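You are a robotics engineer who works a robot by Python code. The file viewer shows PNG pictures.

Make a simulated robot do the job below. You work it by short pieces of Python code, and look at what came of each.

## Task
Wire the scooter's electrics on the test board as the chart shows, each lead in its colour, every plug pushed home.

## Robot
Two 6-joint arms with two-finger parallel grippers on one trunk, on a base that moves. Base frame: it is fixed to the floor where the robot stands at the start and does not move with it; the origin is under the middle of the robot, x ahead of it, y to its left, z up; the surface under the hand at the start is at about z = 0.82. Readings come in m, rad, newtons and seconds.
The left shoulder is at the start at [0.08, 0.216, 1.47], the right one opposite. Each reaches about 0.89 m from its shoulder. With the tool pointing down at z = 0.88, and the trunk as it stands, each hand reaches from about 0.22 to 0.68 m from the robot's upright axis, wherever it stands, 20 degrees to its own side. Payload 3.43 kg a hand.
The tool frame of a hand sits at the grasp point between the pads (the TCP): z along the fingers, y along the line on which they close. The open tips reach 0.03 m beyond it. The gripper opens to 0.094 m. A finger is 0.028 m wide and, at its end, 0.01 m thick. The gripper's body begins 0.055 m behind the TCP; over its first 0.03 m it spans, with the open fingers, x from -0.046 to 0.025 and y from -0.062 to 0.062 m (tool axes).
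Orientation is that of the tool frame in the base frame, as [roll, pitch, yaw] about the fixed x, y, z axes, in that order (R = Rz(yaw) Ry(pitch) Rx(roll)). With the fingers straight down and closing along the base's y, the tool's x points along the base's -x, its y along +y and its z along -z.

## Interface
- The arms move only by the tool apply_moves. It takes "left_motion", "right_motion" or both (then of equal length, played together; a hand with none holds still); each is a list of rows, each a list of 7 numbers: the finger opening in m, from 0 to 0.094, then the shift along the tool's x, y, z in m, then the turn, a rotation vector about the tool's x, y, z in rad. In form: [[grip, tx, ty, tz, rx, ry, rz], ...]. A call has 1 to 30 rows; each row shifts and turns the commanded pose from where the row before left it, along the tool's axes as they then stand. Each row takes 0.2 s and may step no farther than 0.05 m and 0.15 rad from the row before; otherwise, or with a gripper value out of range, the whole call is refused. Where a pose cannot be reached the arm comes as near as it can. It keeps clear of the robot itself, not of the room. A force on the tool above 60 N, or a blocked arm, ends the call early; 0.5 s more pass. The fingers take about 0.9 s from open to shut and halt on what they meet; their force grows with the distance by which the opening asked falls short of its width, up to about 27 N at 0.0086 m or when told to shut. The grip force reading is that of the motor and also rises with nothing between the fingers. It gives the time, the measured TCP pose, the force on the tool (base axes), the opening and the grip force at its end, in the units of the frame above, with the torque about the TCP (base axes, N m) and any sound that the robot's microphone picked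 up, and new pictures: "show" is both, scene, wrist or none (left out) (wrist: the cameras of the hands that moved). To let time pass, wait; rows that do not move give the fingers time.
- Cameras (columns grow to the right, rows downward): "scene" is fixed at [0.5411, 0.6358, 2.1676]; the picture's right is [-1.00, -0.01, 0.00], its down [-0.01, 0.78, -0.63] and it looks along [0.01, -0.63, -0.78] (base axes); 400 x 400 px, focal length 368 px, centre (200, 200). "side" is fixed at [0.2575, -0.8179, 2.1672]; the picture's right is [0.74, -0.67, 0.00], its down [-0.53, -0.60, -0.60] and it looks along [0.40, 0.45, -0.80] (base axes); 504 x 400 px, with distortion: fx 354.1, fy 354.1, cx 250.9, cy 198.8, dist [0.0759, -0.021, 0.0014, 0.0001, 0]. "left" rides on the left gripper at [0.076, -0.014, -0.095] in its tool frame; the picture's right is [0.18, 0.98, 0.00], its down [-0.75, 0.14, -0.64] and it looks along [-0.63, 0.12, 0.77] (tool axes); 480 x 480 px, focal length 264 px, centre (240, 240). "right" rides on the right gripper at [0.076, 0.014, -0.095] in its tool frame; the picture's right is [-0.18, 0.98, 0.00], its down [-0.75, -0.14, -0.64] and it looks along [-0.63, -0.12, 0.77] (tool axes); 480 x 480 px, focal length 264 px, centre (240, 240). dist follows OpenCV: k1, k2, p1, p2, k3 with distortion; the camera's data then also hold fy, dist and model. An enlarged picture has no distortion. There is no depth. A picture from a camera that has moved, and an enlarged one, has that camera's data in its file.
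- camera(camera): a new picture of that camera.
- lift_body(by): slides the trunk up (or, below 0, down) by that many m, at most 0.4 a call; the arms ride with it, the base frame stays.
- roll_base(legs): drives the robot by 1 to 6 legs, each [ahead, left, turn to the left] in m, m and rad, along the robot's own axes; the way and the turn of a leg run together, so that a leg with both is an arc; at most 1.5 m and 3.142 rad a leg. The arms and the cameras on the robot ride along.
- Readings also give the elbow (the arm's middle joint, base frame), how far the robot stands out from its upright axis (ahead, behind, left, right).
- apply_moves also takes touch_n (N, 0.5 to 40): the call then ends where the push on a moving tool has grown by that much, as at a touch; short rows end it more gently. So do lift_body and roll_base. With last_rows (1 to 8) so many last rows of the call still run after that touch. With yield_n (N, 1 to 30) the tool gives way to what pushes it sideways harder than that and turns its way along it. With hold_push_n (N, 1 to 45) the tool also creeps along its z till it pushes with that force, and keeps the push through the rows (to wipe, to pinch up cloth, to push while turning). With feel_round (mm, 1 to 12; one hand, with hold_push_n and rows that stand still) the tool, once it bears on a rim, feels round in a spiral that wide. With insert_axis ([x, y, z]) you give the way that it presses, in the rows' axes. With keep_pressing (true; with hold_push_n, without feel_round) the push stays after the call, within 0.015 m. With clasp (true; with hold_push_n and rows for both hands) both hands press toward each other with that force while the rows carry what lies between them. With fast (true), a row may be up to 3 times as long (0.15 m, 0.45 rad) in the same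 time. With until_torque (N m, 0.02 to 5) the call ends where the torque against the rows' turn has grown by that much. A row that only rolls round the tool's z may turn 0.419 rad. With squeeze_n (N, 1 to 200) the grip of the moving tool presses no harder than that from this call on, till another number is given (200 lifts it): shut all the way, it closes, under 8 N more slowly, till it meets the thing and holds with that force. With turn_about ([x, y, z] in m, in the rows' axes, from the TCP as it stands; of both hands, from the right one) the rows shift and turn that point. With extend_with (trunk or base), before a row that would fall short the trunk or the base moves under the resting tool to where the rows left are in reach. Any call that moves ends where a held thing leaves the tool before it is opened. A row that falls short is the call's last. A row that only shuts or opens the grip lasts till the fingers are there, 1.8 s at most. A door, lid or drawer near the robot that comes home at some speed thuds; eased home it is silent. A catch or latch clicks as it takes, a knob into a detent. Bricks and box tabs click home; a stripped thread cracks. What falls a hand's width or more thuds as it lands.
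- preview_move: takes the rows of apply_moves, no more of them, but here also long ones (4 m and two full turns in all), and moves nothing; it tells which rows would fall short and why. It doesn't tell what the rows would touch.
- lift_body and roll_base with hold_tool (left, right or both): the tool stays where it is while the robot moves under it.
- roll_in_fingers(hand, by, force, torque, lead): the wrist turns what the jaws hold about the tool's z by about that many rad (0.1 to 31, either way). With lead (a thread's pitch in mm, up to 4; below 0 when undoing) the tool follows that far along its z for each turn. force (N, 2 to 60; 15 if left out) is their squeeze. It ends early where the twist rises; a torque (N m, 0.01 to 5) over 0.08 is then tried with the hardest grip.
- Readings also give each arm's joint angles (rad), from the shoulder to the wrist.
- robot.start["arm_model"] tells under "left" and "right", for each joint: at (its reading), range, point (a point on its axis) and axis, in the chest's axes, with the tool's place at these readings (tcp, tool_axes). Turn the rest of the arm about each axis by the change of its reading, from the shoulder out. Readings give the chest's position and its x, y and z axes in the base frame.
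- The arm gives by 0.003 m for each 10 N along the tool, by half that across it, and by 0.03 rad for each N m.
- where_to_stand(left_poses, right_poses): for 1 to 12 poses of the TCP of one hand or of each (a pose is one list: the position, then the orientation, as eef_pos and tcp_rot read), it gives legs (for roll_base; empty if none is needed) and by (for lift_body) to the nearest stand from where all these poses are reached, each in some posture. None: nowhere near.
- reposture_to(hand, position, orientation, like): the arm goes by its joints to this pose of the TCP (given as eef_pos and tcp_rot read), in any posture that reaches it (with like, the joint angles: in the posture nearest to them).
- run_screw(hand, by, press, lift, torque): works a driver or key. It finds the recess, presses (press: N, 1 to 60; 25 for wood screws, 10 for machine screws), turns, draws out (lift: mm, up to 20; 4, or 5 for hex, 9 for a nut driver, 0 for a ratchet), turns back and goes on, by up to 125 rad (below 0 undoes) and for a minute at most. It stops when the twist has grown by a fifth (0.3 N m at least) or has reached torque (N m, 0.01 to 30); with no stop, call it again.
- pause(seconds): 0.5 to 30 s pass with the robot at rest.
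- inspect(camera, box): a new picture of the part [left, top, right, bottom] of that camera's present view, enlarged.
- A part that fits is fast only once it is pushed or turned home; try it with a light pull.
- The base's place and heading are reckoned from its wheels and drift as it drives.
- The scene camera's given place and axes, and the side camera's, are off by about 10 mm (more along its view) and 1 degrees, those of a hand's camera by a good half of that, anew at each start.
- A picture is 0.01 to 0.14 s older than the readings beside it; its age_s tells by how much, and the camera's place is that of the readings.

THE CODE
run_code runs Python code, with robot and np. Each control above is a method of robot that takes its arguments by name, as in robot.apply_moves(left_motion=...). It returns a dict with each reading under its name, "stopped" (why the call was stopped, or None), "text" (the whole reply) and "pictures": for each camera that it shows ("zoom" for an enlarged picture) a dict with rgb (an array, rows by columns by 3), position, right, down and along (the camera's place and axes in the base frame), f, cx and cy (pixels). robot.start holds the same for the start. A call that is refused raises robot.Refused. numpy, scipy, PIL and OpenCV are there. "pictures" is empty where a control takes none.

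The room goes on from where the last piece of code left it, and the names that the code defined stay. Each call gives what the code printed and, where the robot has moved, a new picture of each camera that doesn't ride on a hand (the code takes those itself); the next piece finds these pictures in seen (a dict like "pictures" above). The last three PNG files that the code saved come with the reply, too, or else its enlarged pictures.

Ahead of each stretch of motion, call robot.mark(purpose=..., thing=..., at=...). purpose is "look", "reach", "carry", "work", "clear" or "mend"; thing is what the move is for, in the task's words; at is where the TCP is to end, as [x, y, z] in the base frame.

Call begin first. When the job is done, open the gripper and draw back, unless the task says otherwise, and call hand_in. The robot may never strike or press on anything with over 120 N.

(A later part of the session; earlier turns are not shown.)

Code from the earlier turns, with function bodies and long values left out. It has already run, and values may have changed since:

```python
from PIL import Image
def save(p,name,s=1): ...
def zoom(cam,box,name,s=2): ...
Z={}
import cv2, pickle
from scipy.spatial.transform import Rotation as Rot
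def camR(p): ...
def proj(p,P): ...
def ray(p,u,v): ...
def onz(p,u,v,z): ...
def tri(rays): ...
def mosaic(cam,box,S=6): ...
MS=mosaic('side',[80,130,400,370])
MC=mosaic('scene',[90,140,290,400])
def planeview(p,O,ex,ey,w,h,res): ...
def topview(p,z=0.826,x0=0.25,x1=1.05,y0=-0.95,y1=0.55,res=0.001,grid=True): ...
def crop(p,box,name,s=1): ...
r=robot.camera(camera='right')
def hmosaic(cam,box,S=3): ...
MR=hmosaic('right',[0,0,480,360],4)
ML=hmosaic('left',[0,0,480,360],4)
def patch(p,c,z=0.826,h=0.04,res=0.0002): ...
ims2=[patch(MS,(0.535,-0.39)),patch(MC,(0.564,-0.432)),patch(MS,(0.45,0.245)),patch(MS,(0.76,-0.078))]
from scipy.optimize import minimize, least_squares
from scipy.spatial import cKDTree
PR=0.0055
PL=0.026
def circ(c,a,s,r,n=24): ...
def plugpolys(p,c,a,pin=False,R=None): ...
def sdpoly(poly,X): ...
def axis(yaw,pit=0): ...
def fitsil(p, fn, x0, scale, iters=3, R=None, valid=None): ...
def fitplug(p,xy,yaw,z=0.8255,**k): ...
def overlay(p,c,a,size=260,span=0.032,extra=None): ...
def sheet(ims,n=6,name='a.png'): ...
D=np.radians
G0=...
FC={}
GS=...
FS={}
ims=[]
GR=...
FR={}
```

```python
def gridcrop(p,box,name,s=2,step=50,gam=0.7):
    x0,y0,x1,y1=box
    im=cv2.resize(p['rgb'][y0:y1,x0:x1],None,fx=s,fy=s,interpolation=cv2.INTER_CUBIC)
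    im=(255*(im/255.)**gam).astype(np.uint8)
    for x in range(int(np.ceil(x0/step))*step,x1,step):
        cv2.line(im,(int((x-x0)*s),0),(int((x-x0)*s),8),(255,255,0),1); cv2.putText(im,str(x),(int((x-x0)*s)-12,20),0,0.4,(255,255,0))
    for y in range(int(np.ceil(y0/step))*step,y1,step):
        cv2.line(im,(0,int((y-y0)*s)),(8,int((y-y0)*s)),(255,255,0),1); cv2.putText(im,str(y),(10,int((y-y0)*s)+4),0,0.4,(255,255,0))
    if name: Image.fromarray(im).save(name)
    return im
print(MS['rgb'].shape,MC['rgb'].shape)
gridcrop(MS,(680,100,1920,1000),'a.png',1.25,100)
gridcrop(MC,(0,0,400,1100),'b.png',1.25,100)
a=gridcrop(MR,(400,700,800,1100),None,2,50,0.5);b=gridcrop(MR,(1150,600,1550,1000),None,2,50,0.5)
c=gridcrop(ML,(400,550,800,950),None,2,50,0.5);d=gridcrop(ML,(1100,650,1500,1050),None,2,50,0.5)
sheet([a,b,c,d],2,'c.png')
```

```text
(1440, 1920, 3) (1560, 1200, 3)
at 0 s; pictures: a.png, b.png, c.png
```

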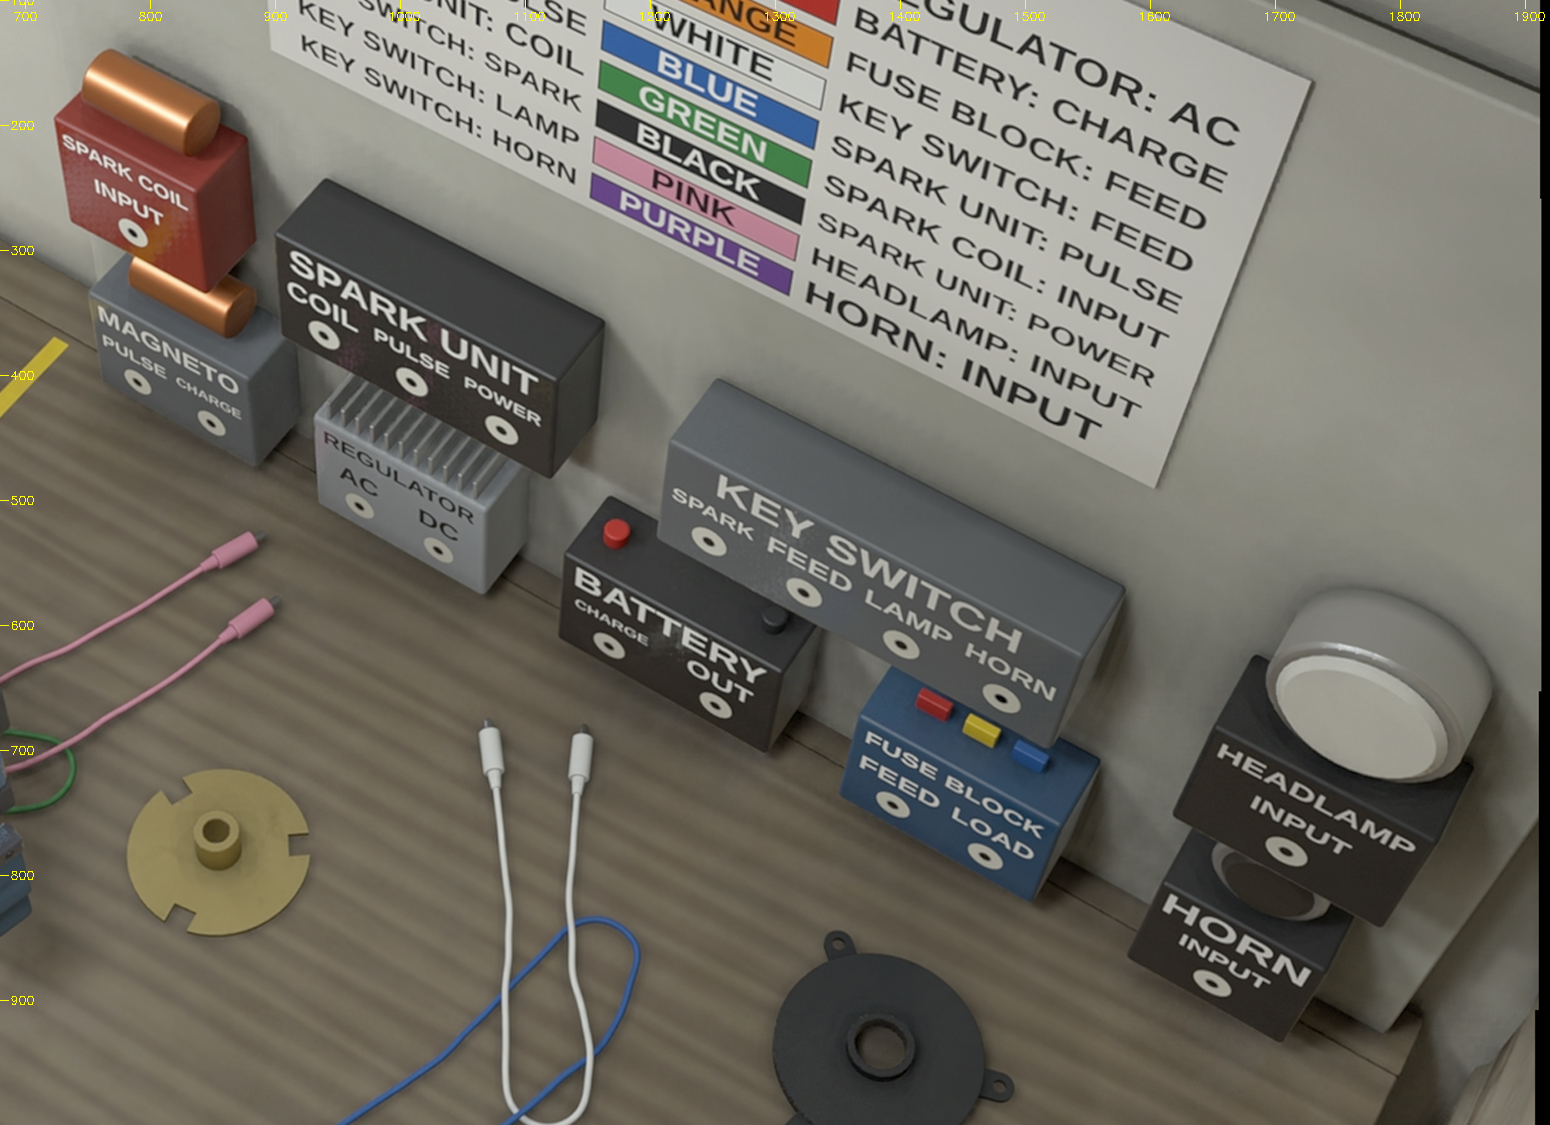

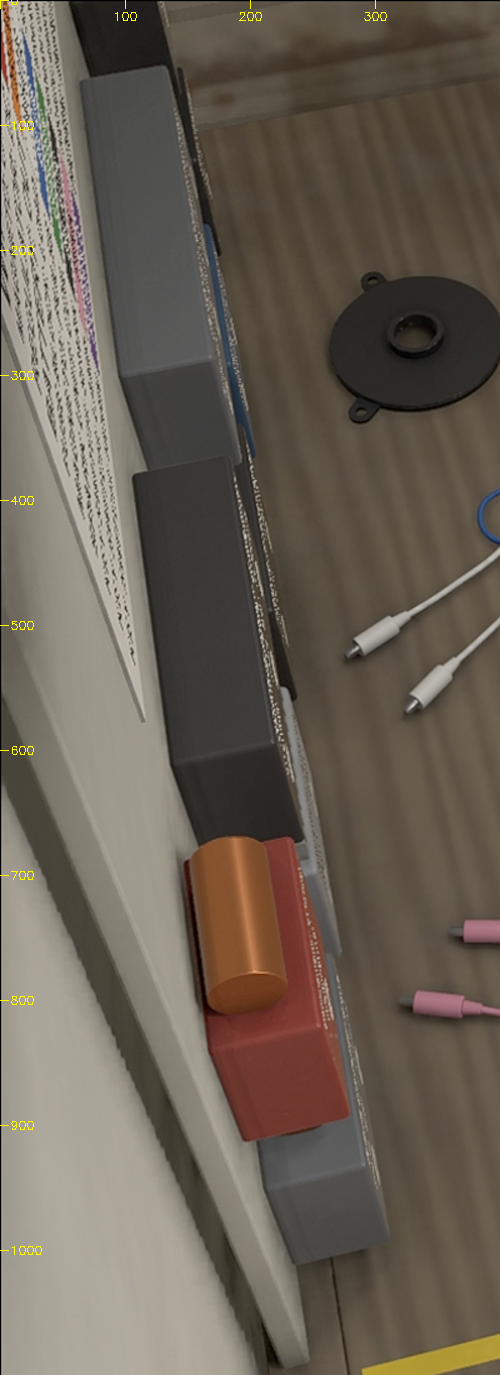

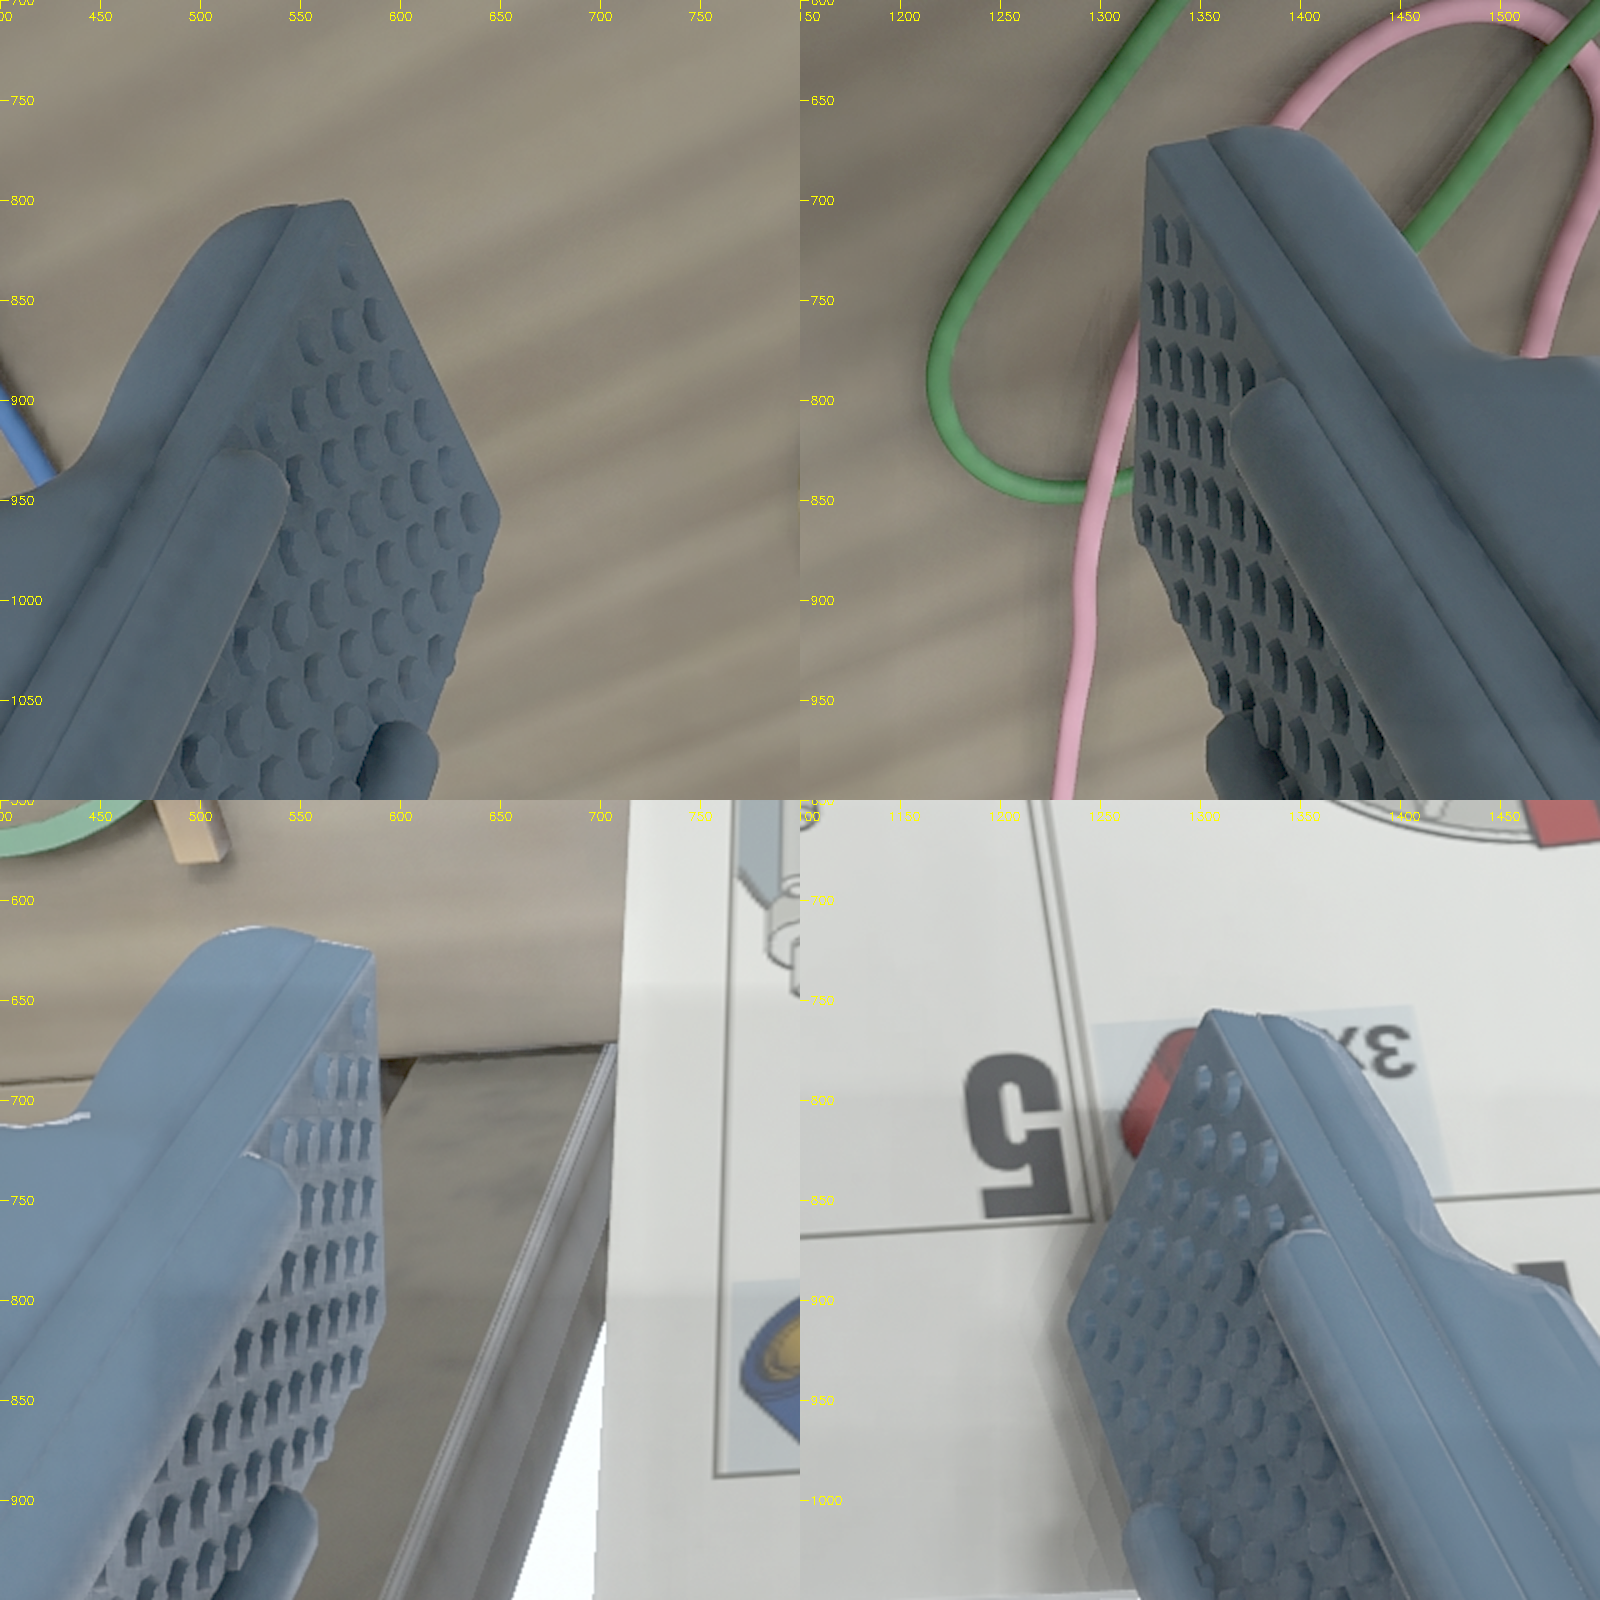

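```python
def sockfit(p,uv,rad):
    # centroid of the bright ring with its hole filled
    x0,y0=int(uv[0]-2*rad),int(uv[1]-2*rad); n=int(4*rad)
    g=cv2.cvtColor(p['rgb'][y0:y0+n,x0:x0+n],cv2.COLOR_RGB2GRAY).astype(np.float32)
    g=cv2.resize(g,None,fx=4,fy=4,interpolation=cv2.INTER_CUBIC); c=np.array([uv[0]-x0,uv[1]-y0])*4
    U,V=np.meshgrid(np.arange(g.shape[1])+.5,np.arange(g.shape[0])+.5)
    for it in range(4):
        d=np.hypot(U-c[0],V-c[1]); m=d<rad*4*0.55
        hi=np.percentile(g[m],80); lo=g[m].min(); w=np.clip((hi*0.6+lo*0.4-g),0,None)*m
        c=np.array([(w*U).sum(),(w*V).sum()])/w.sum()
    return c/4+[x0,y0]
SK=dict(coil_in=(133,233),mag_pulse=(137,382),mag_charge=(211,423),su_coil=(324,335),su_pulse=(411,382),su_power=(501,430),reg_ac=(359,506),reg_dc=(438,550),
 bat_charge=(609,645),bat_out=(715,705),key_spark=(709,541),key_feed=(804,592),key_lamp=(900,645),key_horn=(1001,698),fuse_feed=(893,805),fuse_load=(985,856),lamp_in=(1286,851),horn_in=(1212,983))
UPPER=['coil_in','su_coil','su_pulse','su_power','key_spark','key_feed','key_lamp','key_horn','lamp_in']
s2=lambda q:np.array([680+q[0]/1.25,100+q[1]/1.25]); c2=lambda q:np.array(q)/1.25
def meta(p,cam,st=0):
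    return dict(cam=cam,st=st,position=np.array(p['position'],float),R=Rot.from_matrix(camR(p)).as_matrix())
PICS={}; OBS=[]
def addobs(pid,p,name,uv,sig):
    OBS.append((pid,name,np.array([(uv[0]-p['cx'])/p['f'],(uv[1]-p['cy'])/p['f']]),sig/p['f']))
PICS['scene']=meta(MC,'scene');PICS['side']=meta(MS,'side');PICS['r0']=meta(MR,'right');PICS['l0']=meta(ML,'left')
for k,q in SK.items():
    uv=sockfit(MS,s2(q),11); addobs('side',MS,'S:'+k,uv,0.7)
for k,(c,y) in FC.items():
    if k!='blue1': addobs('scene',MC,'P:'+k,proj(MC,c),0.8)
for k,(c,y) in FS.items(): addobs('side',MS,'P:'+k,proj(MS,c),1.5 if 'black' in k else 0.8)
for k,(c,y) in FR.items(): addobs('r0',MR,'P:'+k,proj(MR,c),1.5)
CO={'F:sc_tfl':((55,119),(326,1036)),'F:sc_tfr':((200,191),(293,837)),'F:sc_bfl':((70,220),(350,1118)),'F:su_tfl':((276,238),(273,741)),'F:su_tfr':((555,381),(231,456)),
'X:su_tbl':((326,178),(173,763)),'X:su_tbr':((605,321),(132,473)),'F:k_tfl':((669,443),(211,356)),'F:k_tfr':((1079,654),(165,65)),'X:k_tbl':((716,378),(121,374)),'X:k_tbr':((1126,587),(80,81)),
'F:m_tfl':((89,293),(364,1164)),'F:m_bfl':((103,387),(390,1242))}
for k,(a,b) in CO.items(): addobs('side',MS,k,s2(a),2); addobs('scene',MC,k,c2(b),2)
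KNOWN={'K:wr':np.array([0.4762,-0.1962,1.2040])}
addobs('scene',Z['c2'],'K:wr',np.array([731,194])/2.5,1.0); addobs('side',Z['s2'],'K:wr',np.array([558,455])/2,1.2)
def mount(h):
    s=1 if h=='right' else -1; a=D(10.6)*s; t=D(39.97)
    r=np.array([-np.sin(a),np.cos(a),0]); al=np.array([-np.sin(t)*np.cos(a),-np.sin(t)*np.sin(a),np.cos(t)]); dn=np.cross(al,r)
    return np.array([0.076,0.0142*s,-0.095]),np.array([r,dn,al])
print(mount('right'))
FING={'right':[(574.5,799),(651,958),(1324.5,674),(1315,862)],'left':[(587,625),(593,811),(1305.5,754),(1232.5,911)]}
for h in FING:
    t,Rm=mount(h); pp=dict(position=t,right=Rm[0],down=Rm[1],along=Rm[2],f=MR['f'],cx=960,cy=960)
    print(h,np.round(proj(pp,[[0.014,-0.047,0.03],[-0.014,-0.047,0.03],[0.014,0.047,0.03],[-0.014,0.047,0.03]])).tolist())
def rv(v): return Rot.from_rotvec(v).as_matrix()
def Rz(a): c,s=np.cos(a),np.sin(a); return np.array([[c,-s,0],[s,c,0],[0,0,1.]])
EST={}   # name -> vector
STA={0:dict(prev=None,sig=[1e-6,1e-6,1e-6],c=np.zeros(3))}
def truecam(pid,E):
    m=PICS[pid]; d=E['cam:'+m['cam']]; R=m['R']; pos=m['position']+d[:3]@R; R=rv(d[3:])@R
    if m['cam'] in('left','right'):
        if 'n:'+pid in E: n=E['n:'+pid]; pos=pos+n[:3]; R=R@rv(n[3:]).T
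        s=E['st:%d'%m['st']]; c=STA[m['st']]['c']; Q=Rz(s[2]); pos=Q@(pos-c)+c+[s[0],s[1],0]; R=R@Q.T
    return pos,R
def point(name,E):
    t=name[0]; b=E['board']; n=np.array([np.cos(b[0]),np.sin(b[0]),0]); v=np.array([-n[1],n[0],0])
    if t=='K': return KNOWN[name]
    x=E[name]
    if t=='P': return np.array([x[0],x[1],E['zt'][0]+PR])
    if t=='T': return np.array([x[0],x[1],E['zt'][0]])
    if t in'SF': return n*(b[1]+x[2]+(0.002 if t=='F' else 0))+v*x[0]+[0,0,x[1]]
    return x
def initpt(name):
    t=name[0]; rs=[]
    for pid,nm,uv,s in OBS:
        if nm==name:
            pos,R=truecam(pid,EST); d=np.array([uv[0],uv[1],1])@R; rs.append((pos,d/np.linalg.norm(d)))
    o,d=rs[-1]; b=EST['board']; n=np.array([np.cos(b[0]),np.sin(b[0]),0]); v=np.array([-n[1],n[0],0])
    if t in'PT': return (o+d*(EST['zt'][0]+(PR if t=='P' else 0)-o[2])/d[2])[:2]
    if t in'SF': P=o+d*(b[1]-o@n)/(d@n); return np.array([P@v,P[2],0.])
    return tri(rs)[0]
EXTRA=[]
def ba(verbose=True):
    for c in('scene','side','left','right'): EST.setdefault('cam:'+c,np.zeros(6))
    EST.setdefault('board',np.array([D(14.5),0.768])); EST.setdefault('zt',np.array([0.82])); EST.setdefault('fing',np.array([0.0135,0.047,0.03])); EST.setdefault('rows',np.array([0.86,1.0]))
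    for s in STA: EST.setdefault('st:%d'%s,np.zeros(3))
    for pid,m in PICS.items():
        if m['cam'] in('left','right'): EST.setdefault('n:'+pid,np.zeros(6))
    for o in OBS:
        if o[1][0]!='K' and o[1] not in EST: EST[o[1]]=initpt(o[1])
    keys=list(EST); off=np.cumsum([0]+[len(EST[k]) for k in keys]); ix={k:np.arange(off[i],off[i+1]) for i,k in enumerate(keys)}
    blocks=[]
    for pid,nm,uv,s in OBS:
        m=PICS[pid]; dep=['cam:'+m['cam'],'board','zt']+([nm] if nm in EST else [])+(['n:'+pid,'st:%d'%m['st']] if m['cam'] in('left','right') else [])
        blocks.append((dep,2))
    def fingres(h,E):
        t,Rm=mount(h); d=E['cam:'+h]; pos=t+d[:3]@Rm; R=rv(d[3:])@Rm; w,y,z=E['fing']
        q=(np.array([[w,-y,z],[-w,-y,z],[w,y,z],[-w,y,z]])-pos)@R.T
        return ((q[:,:2]/q[:,2:]*MR['f']+960-FING[h])/2.0).ravel()
    pri=[]
    for c,(a,b) in dict(scene=(0.01,0.012),side=(0.01,0.012),left=(0.004,0.008),right=(0.004,0.008)).items():
        pri.append((['cam:'+c],lambda E,c=c,a=a,b=b:E['cam:'+c]/[a,a,1.5*a,b,b,b]))
    for h in FING: pri.append((['cam:'+h,'fing'],lambda E,h=h:fingres(h,E)))
    pri.append((['fing'],lambda E:(E['fing']-[0.0137,0.0472,0.03])/[0.0005,0.0005,0.0005]))
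    pri.append((['zt'],lambda E:(E['zt']-0.82)/0.004))
    for k in keys:
        if k[:2]=='n:': pri.append(([k],lambda E,k=k:E[k]/[6e-4,6e-4,6e-4,1.2e-3,1.2e-3,1.2e-3]))
        if k[:2]=='S:': pri.append(([k,'rows'],lambda E,k=k:np.array([E[k][2]/0.0003,(E[k][1]-E['rows'][int(k[2:] in UPPER)])/ROWSIG])))
        if k[:2]=='F:': pri.append(([k],lambda E,k=k:E[k][2:]/0.001))
    for s,v in STA.items():
        if v['prev'] is None: pri.append((['st:%d'%s],lambda E,s=s,v=v:E['st:%d'%s]/v['sig']))
        else: pri.append((['st:%d'%s,'st:%d'%v['prev']],lambda E,s=s,v=v:(E['st:%d'%s]-E['st:%d'%v['prev']])/v['sig']))
    pri+=EXTRA
    for dep,f in pri: blocks.append((dep,len(f(EST))))
    from scipy.sparse import lil_matrix
    S=lil_matrix((sum(b[1] for b in blocks),off[-1]),dtype=int); r=0
    for dep,n in blocks:
        for k in dep: S[r:r+n,ix[k]]=1
        r+=n
    def res(x):
        E={k:x[ix[k]] for k in keys}; C={pid:truecam(pid,E) for pid in PICS}; Pn={}; out=[]
        for pid,nm,uv,s in OBS:
            if nm not in Pn: Pn[nm]=point(nm,E)
            q=C[pid][1]@(Pn[nm]-C[pid][0]); out.append((q[:2]/q[2]-uv)/s)
        for dep,f in pri: out.append(f(E))
        return np.concatenate(out)
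    from scipy.optimize._numdiff import approx_derivative, group_columns
    x=np.concatenate([EST[k] for k in keys]); S=S.tocsr(); grp=group_columns(S); no=2*len(OBS)
    for it in range(6):
        f=res(x); J=approx_derivative(res,x,method='2-point',abs_step=1e-7,f0=f,sparsity=(S,grp)).toarray()
        w=np.ones(len(f))
        if it>1: w[:no]=1/np.sqrt(1+(f[:no]/2.5)**2)
        H=(J*w[:,None]).T@(J*w[:,None]); dx=-np.linalg.solve(H,(J*w[:,None]).T@(f*w)); x=x+dx
    f=res(x); C=np.linalg.inv(H); global SIG
    SIG={k:np.sqrt(np.diag(C)[ix[k]]) for k in keys}
    for k in keys: EST[k]=x[ix[k]]
    if verbose:
        print('rms',np.sqrt((f[:no]**2).mean()).round(2),'prior',np.sqrt((f[no:]**2).mean()).round(2),'outl',[(o[0],o[1],f[2*i:2*i+2].round(1).tolist()) for i,o in enumerate(OBS) if abs(f[2*i:2*i+2]).max()>3.5])
        for k in keys:
            if k[:3] in('cam','st:') or k in('board','zt','fing','rows'): print(k,(EST[k]*1000).round(1),'+-',(SIG[k]*1000).round(1))
ROWSIG=0.01
np.set_printoptions(suppress=True,precision=4,linewidth=170)
ba()
for k in EST:
    if k[0] in'SF' and k[1]==':': print(k,EST[k],point(k,EST))
    if k[0]=='X': print(k,EST[k],EST[k][:2]@[np.cos(EST['board'][0]),np.sin(EST['board'][0])])
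```

```text
(array([ 0.076 ,  0.0142, -0.095 ]), array([[-0.18395135,  0.98293535,  0.        ],
       [-0.75330288, -0.1409768 , -0.64238642],
       [-0.63142432, -0.11816785,  0.7663809 ]]))
right [[598.0, 775.0], [672.0, 934.0], [1311.0, 653.0], [1306.0, 839.0]]
left [[609.0, 653.0], [614.0, 839.0], [1322.0, 775.0], [1248.0, 934.0]]
rms 0.44 prior 0.28 outl []
cam:scene [-2.1 -3.   7.7 -2.7 -6.  -9.2] +- [3.9 2.9 8.5 1.9 2.6 3.1]
cam:side [-2.9 -3.1 -2.   3.7  4.1  6.1] +- [3.7 3.2 7.7 2.3 2.6 2.9]
cam:left [ 1.9  3.2 -0.5  2.4 -4.1  3.4] +- [1.2 1.1 1.3 7.2 7.  3. ]
cam:right [ 0.  -3.3  5.4 -3.8 -6.2  2.5] +- [0.6 0.7 1.2 4.1 3.6 2.2]
board [257.7 752.8] +- [4.1 2.9]
zt [819.] +- [2.3]
fing [13.7 47.5 29.9] +- [0.2 0.4 0.5]
rows [ 867.  1018.1] +- [4.2 3.8]
st:0 [-0.  0.  0.] +- [0. 0. 0.]
S:coil_in [-0.1736  1.0179 -0.    ] [0.7722 0.024  1.0179]
S:mag_pulse [-0.1598  0.8663 -0.    ] [0.7687 0.0373 0.8663]
S:mag_charge [-0.2163  0.8669 -0.    ] [ 0.7831 -0.0173  0.8669]
S:su_coil [-0.3058  1.0178 -0.    ] [ 0.8059 -0.1038  1.0178]
S:su_pulse [-0.364   1.0181  0.    ] [ 0.8207 -0.1601  1.0181]
S:su_power [-0.4221  1.0182  0.    ] [ 0.8356 -0.2163  1.0182]
S:reg_ac [-0.3258  0.8672  0.    ] [ 0.811  -0.1231  0.8672]
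S:reg_dc [-0.3818  0.8671  0.    ] [ 0.8253 -0.1774  0.8671]
S:bat_charge [-0.499  0.867  0.   ] [ 0.8552 -0.2907  0.867 ]
S:bat_out [-0.5692  0.8671  0.    ] [ 0.873  -0.3585  0.8671]
S:key_spark [-0.5503  1.0182  0.    ] [ 0.8682 -0.3403  1.0182]
S:key_feed [-0.6064  1.018  -0.    ] [ 0.8825 -0.3945  1.018 ]
S:key_lamp [-0.6625  1.0182  0.    ] [ 0.8968 -0.4488  1.0182]
S:key_horn [-0.7185  1.0181  0.    ] [ 0.9111 -0.5029  1.0181]
S:fuse_feed [-0.6815  0.867   0.    ] [ 0.9017 -0.4671  0.867 ]
S:fuse_load [-0.7376  0.867  -0.    ] [ 0.916  -0.5214  0.867 ]
S:lamp_in [-0.8699  1.0181 -0.    ] [ 0.9497 -0.6493  1.0181]
S:horn_in [-0.8699  0.8672  0.    ] [ 0.9497 -0.6493  0.8672]
F:sc_tfl [-0.1221  1.0783  0.0001] [0.7611 0.0743 1.0783]
F:sc_tfr [-0.2228  1.0819  0.0001] [ 0.7868 -0.023   1.0819]
F:sc_bfl [-0.1235  0.9945 -0.    ] [0.7614 0.073  0.9945]
F:su_tfl [-0.2764  1.0803  0.0002] [ 0.8006 -0.0749  1.0803]
F:su_tfr [-0.4517  1.0818 -0.0003] [ 0.8448 -0.2445  1.0818]
X:su_tbl [ 0.8458 -0.0616  1.0826] 0.8021601369528192
X:su_tbr [ 0.8917 -0.2332  1.082 ] 0.8028835218028093
F:k_tfl [-0.5205  1.0816  0.    ] [ 0.8626 -0.3109  1.0816]
F:k_tfr [-0.7459  1.0834  0.    ] [ 0.92   -0.5288  1.0834]
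X:k_tbl [ 0.9079 -0.2981  1.0827] 0.801941638740506
X:k_tbr [ 0.9675 -0.5186  1.0809] 0.8033494105747082
F:m_tfl [-0.1299  0.9318  0.0001] [0.7631 0.0668 0.9318]
F:m_bfl [-0.1301  0.8392 -0.0004] [0.7627 0.0665 0.8392]
at 0 s; pictures: none, as the robot has not moved
```

```python
def corr(p,cam=None,st=None,pid=None):
    cam=cam or p['cam']
    if pid is None:
        PICS['_']=meta(p,cam,CURST if st is None else st); pos,R=truecam('_',EST); del PICS['_']
    else: pos,R=truecam(pid,EST)
    q=dict(p); q.update(position=pos,right=R[0],down=R[1],along=R[2]); return q
CURST=0
PSI=float(EST['board'][0]); BR=Rz(PSI)
def B2W(b): return BR@np.array(b,float)
def W2B(w): return BR.T@np.array(w,float)
def benchview(p,u0,u1,v0,v1,z=0.822,res=0.001,grid=0.1,gam=0.75):
    im=planeview(p,B2W([u1,v1,z]),-BR[:,1],-BR[:,0],v1-v0,u1-u0,res)
    im=(255*(im/255.)**gam).astype(np.uint8)
    if grid:
        us=np.arange(np.ceil(u0/grid),u1/grid)*grid; vs=np.arange(np.ceil(v0/grid),v1/grid)*grid
        for u in us:
            r=int((u1-u)/res); cv2.putText(im,'%.2f'%u,(2,r+4),0,0.4,(255,255,0))
            for v in vs: cv2.drawMarker(im,(int((v1-v)/res),r),(0,255,255),0,6,1)
        for v in vs: cv2.putText(im,'%.2f'%v,(int((v1-v)/res)-14,12),0,0.4,(255,255,0))
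    return im
mc=corr(MC,pid='scene'); ms=corr(MS,pid='side'); mr=corr(MR,pid='r0')
a=benchview(mc,0.50,0.72,0.0,0.2,res=0.00027,grid=0); b=benchview(ms,0.50,0.72,0.0,0.2,res=0.00027,grid=0)
Image.fromarray(np.hstack([a,b])).save('a.png')
z1=robot.inspect(camera='right',box=[340,130,420,210])['pictures']['zoom']; z2=robot.inspect(camera='right',box=[280,160,360,240])['pictures']['zoom']
a=benchview(ms,0.50,0.66,-0.65,-0.49,res=0.00033333,grid=0)[:480,:480]; b=benchview(mc,0.50,0.66,-0.65,-0.49,res=0.00033333,grid=0)[:480,:480]
g=lambda im:(255*(im/255.)**0.7).astype(np.uint8)
print(a.shape,b.shape)
sheet([g(z1['rgb']),g(z2['rgb']),a,b],2,'b.png')
Image.fromarray(benchview(mc,0.28,0.88,-1.0,0.3,res=0.00085)).save('c.png')
for k in FC:
    P=point('P:'+k,EST) if 'P:'+k in EST else None
    print(k,W2B(P).round(4),round(np.degrees(FC[k][1]-PSI),1))
```

```text
Traceback (most recent call last):
  File "code11", line 22, in <module>
    mc=corr(MC,pid='scene'); ms=corr(MS,pid='side'); mr=corr(MR,pid='r0')
  File "code11", line 3, in corr
    cam=cam or p['cam']
               ~^^^^^^^
KeyError: 'cam'
at 0 s; pictures: none, as the robot has not moved
```

```python
MC['cam']='scene';MS['cam']='side'
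mc=corr(MC,pid='scene'); ms=corr(MS,pid='side'); mr=corr(MR,pid='r0')
a=benchview(mc,0.50,0.72,0.0,0.2,res=0.00027,grid=0); b=benchview(ms,0.50,0.72,0.0,0.2,res=0.00027,grid=0)
Image.fromarray(np.hstack([a,b])).save('a.png')
z1=robot.inspect(camera='right',box=[340,130,420,210])['pictures']['zoom']; z2=robot.inspect(camera='right',box=[280,160,360,240])['pictures']['zoom']
a=benchview(ms,0.49,0.66,-0.66,-0.49,res=0.00033333,grid=0)[:480,:480]; b=benchview(mc,0.49,0.66,-0.66,-0.49,res=0.00033333,grid=0)[:480,:480]
g=lambda im:(255*(im/255.)**0.7).astype(np.uint8)
sheet([g(z1['rgb']),g(z2['rgb']),a,b],2,'b.png')
Image.fromarray(benchview(mc,0.28,0.88,-1.0,0.3,res=0.00085)).save('c.png')
for k in FC:
    P=point('P:'+k,EST)
    print(k,W2B(P).round(4),round(np.degrees(FC[k][1]-PSI),1))
```

```text
yellow1 [0.7519 0.0429 0.8245] -32.9
yellow2 [ 0.7421 -0.0154  0.8245] -27.7
pink1 [ 0.7081 -0.2633  0.8245] -21.9
pink2 [ 0.6746 -0.3003  0.8245] -14.9
white1 [ 0.6779 -0.4684  0.8245] 39.1
white2 [ 0.7028 -0.5128  0.8245] 26.5
blue1 [ 0.4129 -0.5107  0.8245] 162.7
blue2 [ 0.4252 -0.5718  0.8245] 161.8
purple1 [ 0.4712 -0.6146  0.8245] 99.5
purple2 [ 0.4275 -0.6211  0.8245] 99.4
green1 [ 0.4271 -0.0849  0.8245] 127.8
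green2 [ 0.3907 -0.1111  0.8245] 127.2
black1 [0.4245 0.0502 0.8245] 189.9
black2 [0.4381 0.0067 0.8245] 185.7
red1 [0.4876 0.1232 0.8245] 163.3
red2 [0.4584 0.0913 0.8245] 167.6
orange1 [0.3834 0.1669 0.8245] 177.3
orange2 [0.3803 0.123  0.8245] 177.4
at 0 s; pictures: a.png, b.png, c.png
```

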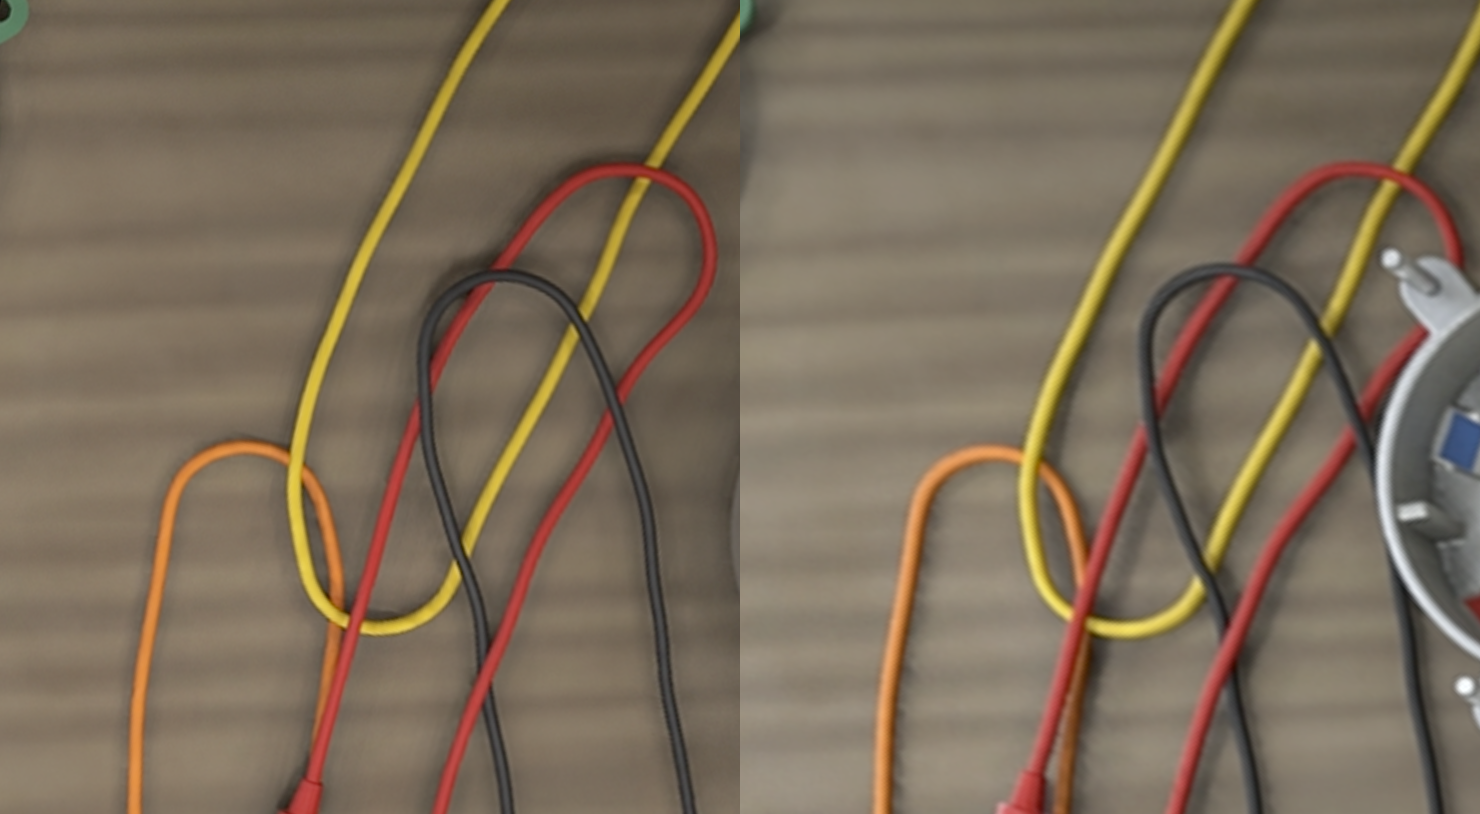

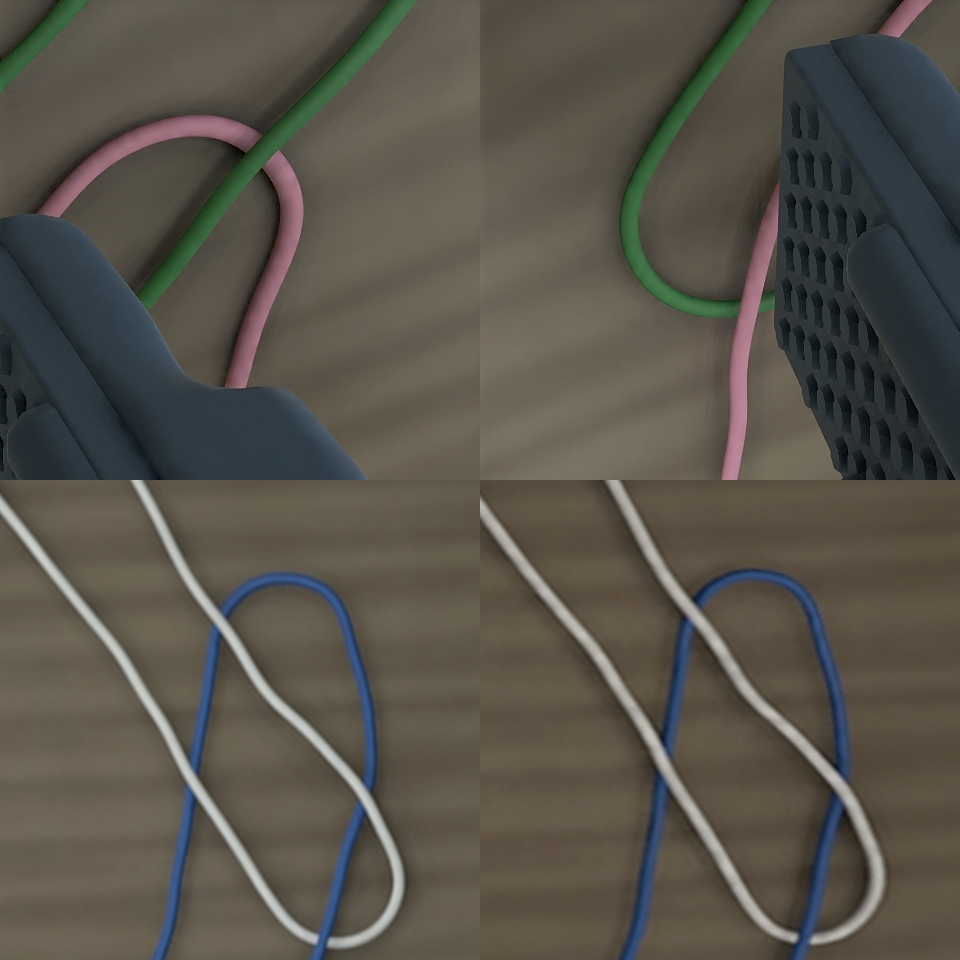

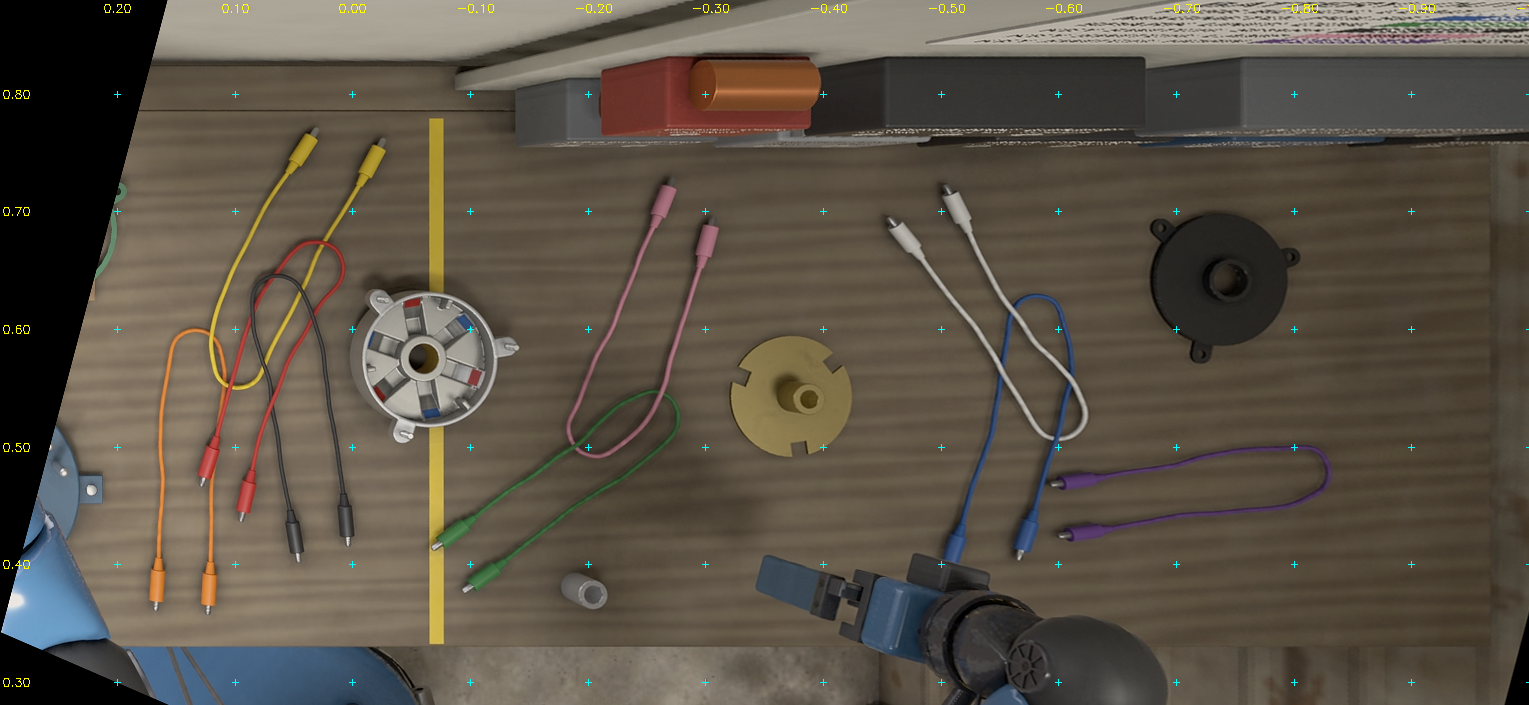

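```python
AM=robot.start['arm_model']; JI=[0,1,3,4,5,6]
def rotax(a,t):
    K=np.array([[0,-a[2],a[1]],[a[2],0,-a[0]],[-a[1],a[0],0]]); return np.eye(3)+np.sin(t)*K+(1-np.cos(t))*K@K
for h in AM:
    m=AM[h]; m['A']=np.array([np.array(m['axis'][i])/np.linalg.norm(m['axis'][i]) for i in JI]); m['P']=np.array([m['point'][i] for i in JI]); m['q0']=np.array([m['at'][i] for i in JI]); m['lim']=np.array([m['range'][i] for i in JI])
    m['R0']=Rot.from_matrix(np.array(m['tool_axes']).T).as_matrix()
def fk(h,q):
    m=AM[h]; R=np.eye(3); t=np.zeros(3); A=[];P=[]
    for a,p,dq in zip(m['A'],m['P'],q-m['q0']):
        A.append(R@a);P.append(R@p+t); Q=rotax(a,dq); t=t+R@(p-Q@p); R=R@Q
    return R@np.array(m['tcp'])+t,R@m['R0'],np.array(A),np.array(P)
def ikall(h,p,R):
    # chest frame, analytic arm + numeric wrist; returns q (no flip) and margin
    m=AM[h]; S=m['P'][1]; W=p-R[:,2]*0.205; d=W-S; az=np.arctan2(d[1],d[0]); rho=np.hypot(d[0],d[1]); L=np.linalg.norm(d)
    l1=np.linalg.norm(m['P'][2]-S); l2=np.linalg.norm(m['P'][4]-m['P'][2])
    c=(L*L-l1*l1-l2*l2)/(2*l1*l2)
    if c>0.999: return None,(l1+l2)-L
    q=np.zeros(6); q[0]=az if h=='left' else -az
    e0=m['P'][2]-S; f0=m['P'][4]-m['P'][2]
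    a1=np.arctan2(np.hypot(*e0[:2]),-e0[2]); a2=np.arctan2(np.hypot(*f0[:2]),-f0[2])
    el=np.arccos(max(c,-1)); b1=np.arctan2(rho,-d[2])-np.arctan2(l2*np.sin(el),l1+l2*np.cos(el))
    q[1]=m['q0'][1]+b1-a1; q[2]=m['q0'][2]+el-(a2-a1); q[3]=0;q[4]=0;q[5]=0
    _,R0,A,_=fk(h,q); Q=R@R0.T
    B=np.array([np.cross(A[4],A[3]),A[4],A[3]]).T; E=B.T@Q@B   # z-y-z
    e=Rot.from_matrix(E).as_euler('ZYZ'); sg=np.sign(A[5]@A[3]); wrap=lambda x:(x+np.pi)%(2*np.pi)-np.pi
    q[3]=wrap(e[0]+np.pi); q[4]=-e[1]; q[5]=sg*wrap(e[2]+np.pi)
    return q,(l1+l2)-L
for h in AM:
    q=AM[h]['q0']+np.array([.2,-.1,.2,.4,.3,-1.]); p,R,_,_=fk(h,q); print(q,ikall(h,p,R))
TH=D(15); ZT=0.819
def toolR(yaw,roll=0,th=None):
    th=TH if th is None else th
    a=axis(yaw); d=rotax(a,roll)@np.array([0,0,-1.]); z=a*np.sin(th)+d*np.cos(th); x=-a*np.cos(th)+d*np.sin(th)
    return np.array([x,np.cross(z,x),z]).T
def plugin_tool(th=None,s0=0.0165,h0=0.0005):
    th=TH if th is None else th
    a=np.array([-np.cos(th),0,np.sin(th)]); d=np.array([np.sin(th),0,np.cos(th)])
    return np.array([0.014,0,0.03])+a*s0-d*(PR-h0),a
CT,AT=plugin_tool(); print(CT,AT)
def chk(h,c,yaw,stand,roll=0,th=None):
    R=toolR(yaw,roll,th); p=np.array(c)-R@plugin_tool(th)[0]; Q=Rz(stand[2]).T
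    q,rm=ikall(h,Q@(p-[stand[0],stand[1],stand[3]]),Q@R)
    if q is None: return None,rm,-1
    lim=AM[h]['lim']; return q,rm,np.minimum(q-lim[:,0],lim[:,1]-q).min()
PB={k:(W2B(point('P:'+k,EST)),FC[k][1]-PSI) for k in FC}
SB={k:np.array([0.7528-0.013,EST['S:'+k][0],EST['S:'+k][1]]) for k in SK}
def table(stand):
    for k,(c,y) in list(PB.items())+[(k,(c,0)) for k,c in SB.items()]:
        s='%-11s'%k
        for h in('left','right'):
            q,rm,jm=chk(h,c,y,stand); s+=' | %6.3f %5.2f %-44s'%(rm,jm,'' if q is None else np.round(q,2).tolist())
        print(s)
table([0.15,-0.38,0,1.42])
# floor things and gripper box
z=robot.inspect(camera='side',box=[0,190,260,400])['pictures']['zoom']; z=corr(z,'side')
print('leg foot',W2B(onz(z,630/2.5,490/2.5,0)),'leg top',W2B(onz(z,420/2.5,208/2.5,0.78)),'anchor',onz(z,697/2.5,810/2.5,0.25),'wheel',onz(z,815/2.5,870/2.5,0.1))
```

```text
[ 0.8966  0.7779  1.1294  0.4    -1.5073 -1.6966] (array([ 0.8963,  0.7777,  1.1298,  0.3999, -1.5072, -1.6963]), np.float64(0.06958877068468716))
[ 0.1501  0.0463  2.0213  0.4    -1.6673 -0.9501] (array([ 0.15  ,  0.0463,  2.0212,  0.4001, -1.6673, -0.95  ]), np.float64(0.2583923517491752))
[-0.0032  0.      0.0294] [-0.9659  0.      0.2588]
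yellow1     |  0.040  0.69 [0.48, 0.54, 0.9, 0.23, -1.32, -1.1]         | -0.216 -1.00                                             
yellow2     |  0.070  0.65 [0.37, 0.4, 1.13, 0.2, -1.36, -0.88]         | -0.163 -1.00                                             
pink1       |  0.120  0.65 [-0.18, 0.2, 1.42, 0.05, -1.36, -0.21]       |  0.021  0.68 [-0.7, 0.64, 0.72, -0.24, -1.25, 1.15]      
pink2       |  0.138  0.63 [-0.3, 0.13, 1.51, -0.01, -1.38, 0.04]       |  0.067  0.64 [-0.68, 0.41, 1.11, -0.22, -1.37, 0.97]     
white1      |  0.040  0.61 [-0.71, 0.53, 0.91, -0.26, -1.4, 1.43]       |  0.133  0.61 [-0.22, 0.14, 1.49, 0.12, -1.4, -0.47]      
white2      |  0.012  0.55 [-0.74, 0.71, 0.59, -0.26, -1.22, 1.28]      |  0.125  0.63 [-0.13, 0.18, 1.45, 0.09, -1.38, -0.34]     
blue1       |  0.110  0.20 [-0.98, 0.24, 1.37, 0.17, -1.81, -2.44]      |  0.236  0.14 [-0.26, -0.29, 1.93, 0.15, -1.87, -2.55]    
blue2       |  0.063  0.30 [-1.03, 0.42, 1.09, 0.17, -1.71, -2.42]      |  0.234  0.11 [-0.02, -0.28, 1.93, 0.09, -1.9, -2.79]     
purple1     |  0.003  0.13 [-1.11, 0.81, 0.41, -0.07, -1.46, 2.87]      |  0.229  0.23 [0.31, -0.25, 1.91, 0.24, -1.77, -2.02]     
purple2     |  0.013  0.07 [-1.19, 0.7, 0.61, -0.06, -1.57, 2.93]       |  0.250  0.24 [0.4, -0.36, 1.99, 0.23, -1.77, -2.11]      
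green1      |  0.244  0.24 [0.12, -0.33, 1.97, -0.23, -1.77, 2.08]      |  0.048  0.65 [-1.1, 0.5, 0.97, 0.24, -1.36, -1.17]       
green2      |  0.263  0.25 [0.01, -0.43, 2.04, -0.21, -1.76, 2.18]      |  0.080  0.58 [-1.14, 0.36, 1.2, 0.23, -1.43, -1.1]       
black1      |  0.180  0.12 [0.72, -0.04, 1.71, -0.14, -1.89, 2.57]      | -0.113 -1.00                                             
black2      |  0.192  0.11 [0.58, -0.09, 1.76, -0.13, -1.9, 2.64]       | -0.079 -1.00                                             
red1        |  0.126  0.24 [0.7, 0.17, 1.45, -0.22, -1.77, 2.12]        | -0.170 -1.00                                             
red2        |  0.155  0.20 [0.69, 0.06, 1.59, -0.21, -1.81, 2.2]        | -0.138 -1.00                                             
orange1     |  0.143  0.23 [0.99, 0.1, 1.54, -0.23, -1.78, 2.08]        | -0.189 -1.00                                             
orange2     |  0.170  0.20 [0.93, -0.0, 1.66, -0.22, -1.81, 2.13]       | -0.150 -1.00                                             
coil_in     |  0.204  0.10 [-0.02, 0.36, 1.81, -0.01, -1.91, 0.02]      |  0.045  0.40 [-0.76, 0.85, 0.95, -0.18, -1.6, 0.73]      
mag_pulse   |  0.130  0.54 [0.01, 0.25, 1.47, 0.0, -1.47, -0.01]        | -0.021 -1.00                                             
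mag_charge  |  0.128  0.54 [-0.12, 0.26, 1.46, -0.03, -1.47, 0.11]      |  0.013  0.57 [-0.7, 0.78, 0.61, -0.18, -1.19, 0.76]      
su_coil     |  0.184  0.12 [-0.31, 0.42, 1.72, -0.08, -1.89, 0.27]      |  0.123  0.21 [-0.58, 0.58, 1.44, -0.15, -1.8, 0.53]      
su_pulse    |  0.164  0.14 [-0.42, 0.47, 1.64, -0.11, -1.86, 0.38]      |  0.151  0.16 [-0.48, 0.5, 1.58, -0.12, -1.85, 0.43]      
su_power    |  0.139  0.18 [-0.52, 0.54, 1.52, -0.13, -1.83, 0.47]      |  0.174  0.13 [-0.37, 0.44, 1.68, -0.1, -1.88, 0.33]      
reg_ac      |  0.107  0.56 [-0.35, 0.34, 1.36, -0.09, -1.45, 0.35]      |  0.068  0.62 [-0.54, 0.49, 1.12, -0.14, -1.39, 0.55]     
reg_dc      |  0.089  0.58 [-0.45, 0.4, 1.25, -0.11, -1.42, 0.46]       |  0.091  0.58 [-0.45, 0.4, 1.26, -0.11, -1.43, 0.45]      
bat_charge  |  0.037  0.70 [-0.64, 0.63, 0.88, -0.16, -1.3, 0.67]       |  0.122  0.55 [-0.21, 0.28, 1.43, -0.06, -1.46, 0.21]     
bat_out     | -0.002 -1.00                                              |  0.130  0.54 [-0.06, 0.26, 1.47, -0.02, -1.47, 0.06]     
key_spark   |  0.068  0.33 [-0.71, 0.76, 1.12, -0.17, -1.68, 0.68]      |  0.202  0.10 [-0.1, 0.37, 1.8, -0.03, -1.91, 0.09]       
key_feed    |  0.032  0.46 [-0.78, 0.91, 0.83, -0.18, -1.55, 0.77]      |  0.204  0.10 [0.02, 0.36, 1.81, 0.01, -1.91, -0.02]      
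key_lamp    | -0.008 -1.00                                              |  0.200  0.10 [0.15, 0.38, 1.79, 0.04, -1.91, -0.13]      
key_horn    | -0.049 -1.00                                              |  0.189  0.11 [0.27, 0.4, 1.74, 0.07, -1.89, -0.24]       
fuse_feed   | -0.073 -1.00                                              |  0.124  0.54 [0.19, 0.28, 1.44, 0.05, -1.46, -0.19]      
fuse_load   | -0.113 -1.00                                              |  0.113  0.55 [0.31, 0.32, 1.38, 0.08, -1.45, -0.31]      
lamp_in     | -0.169 -1.00                                              |  0.131  0.19 [0.55, 0.56, 1.48, 0.14, -1.81, -0.5]       
horn_in     | -0.213 -1.00                                              |  0.066  0.63 [0.55, 0.5, 1.11, 0.14, -1.38, -0.56]       
leg foot [0.3523 0.2547 0.    ] leg top [0.3306 0.2227 0.78  ] anchor [ 0.1459 -0.152   0.25  ] wheel [ 0.2025 -0.241   0.1   ]
at 0 s; pictures: 105_zoom.png
```

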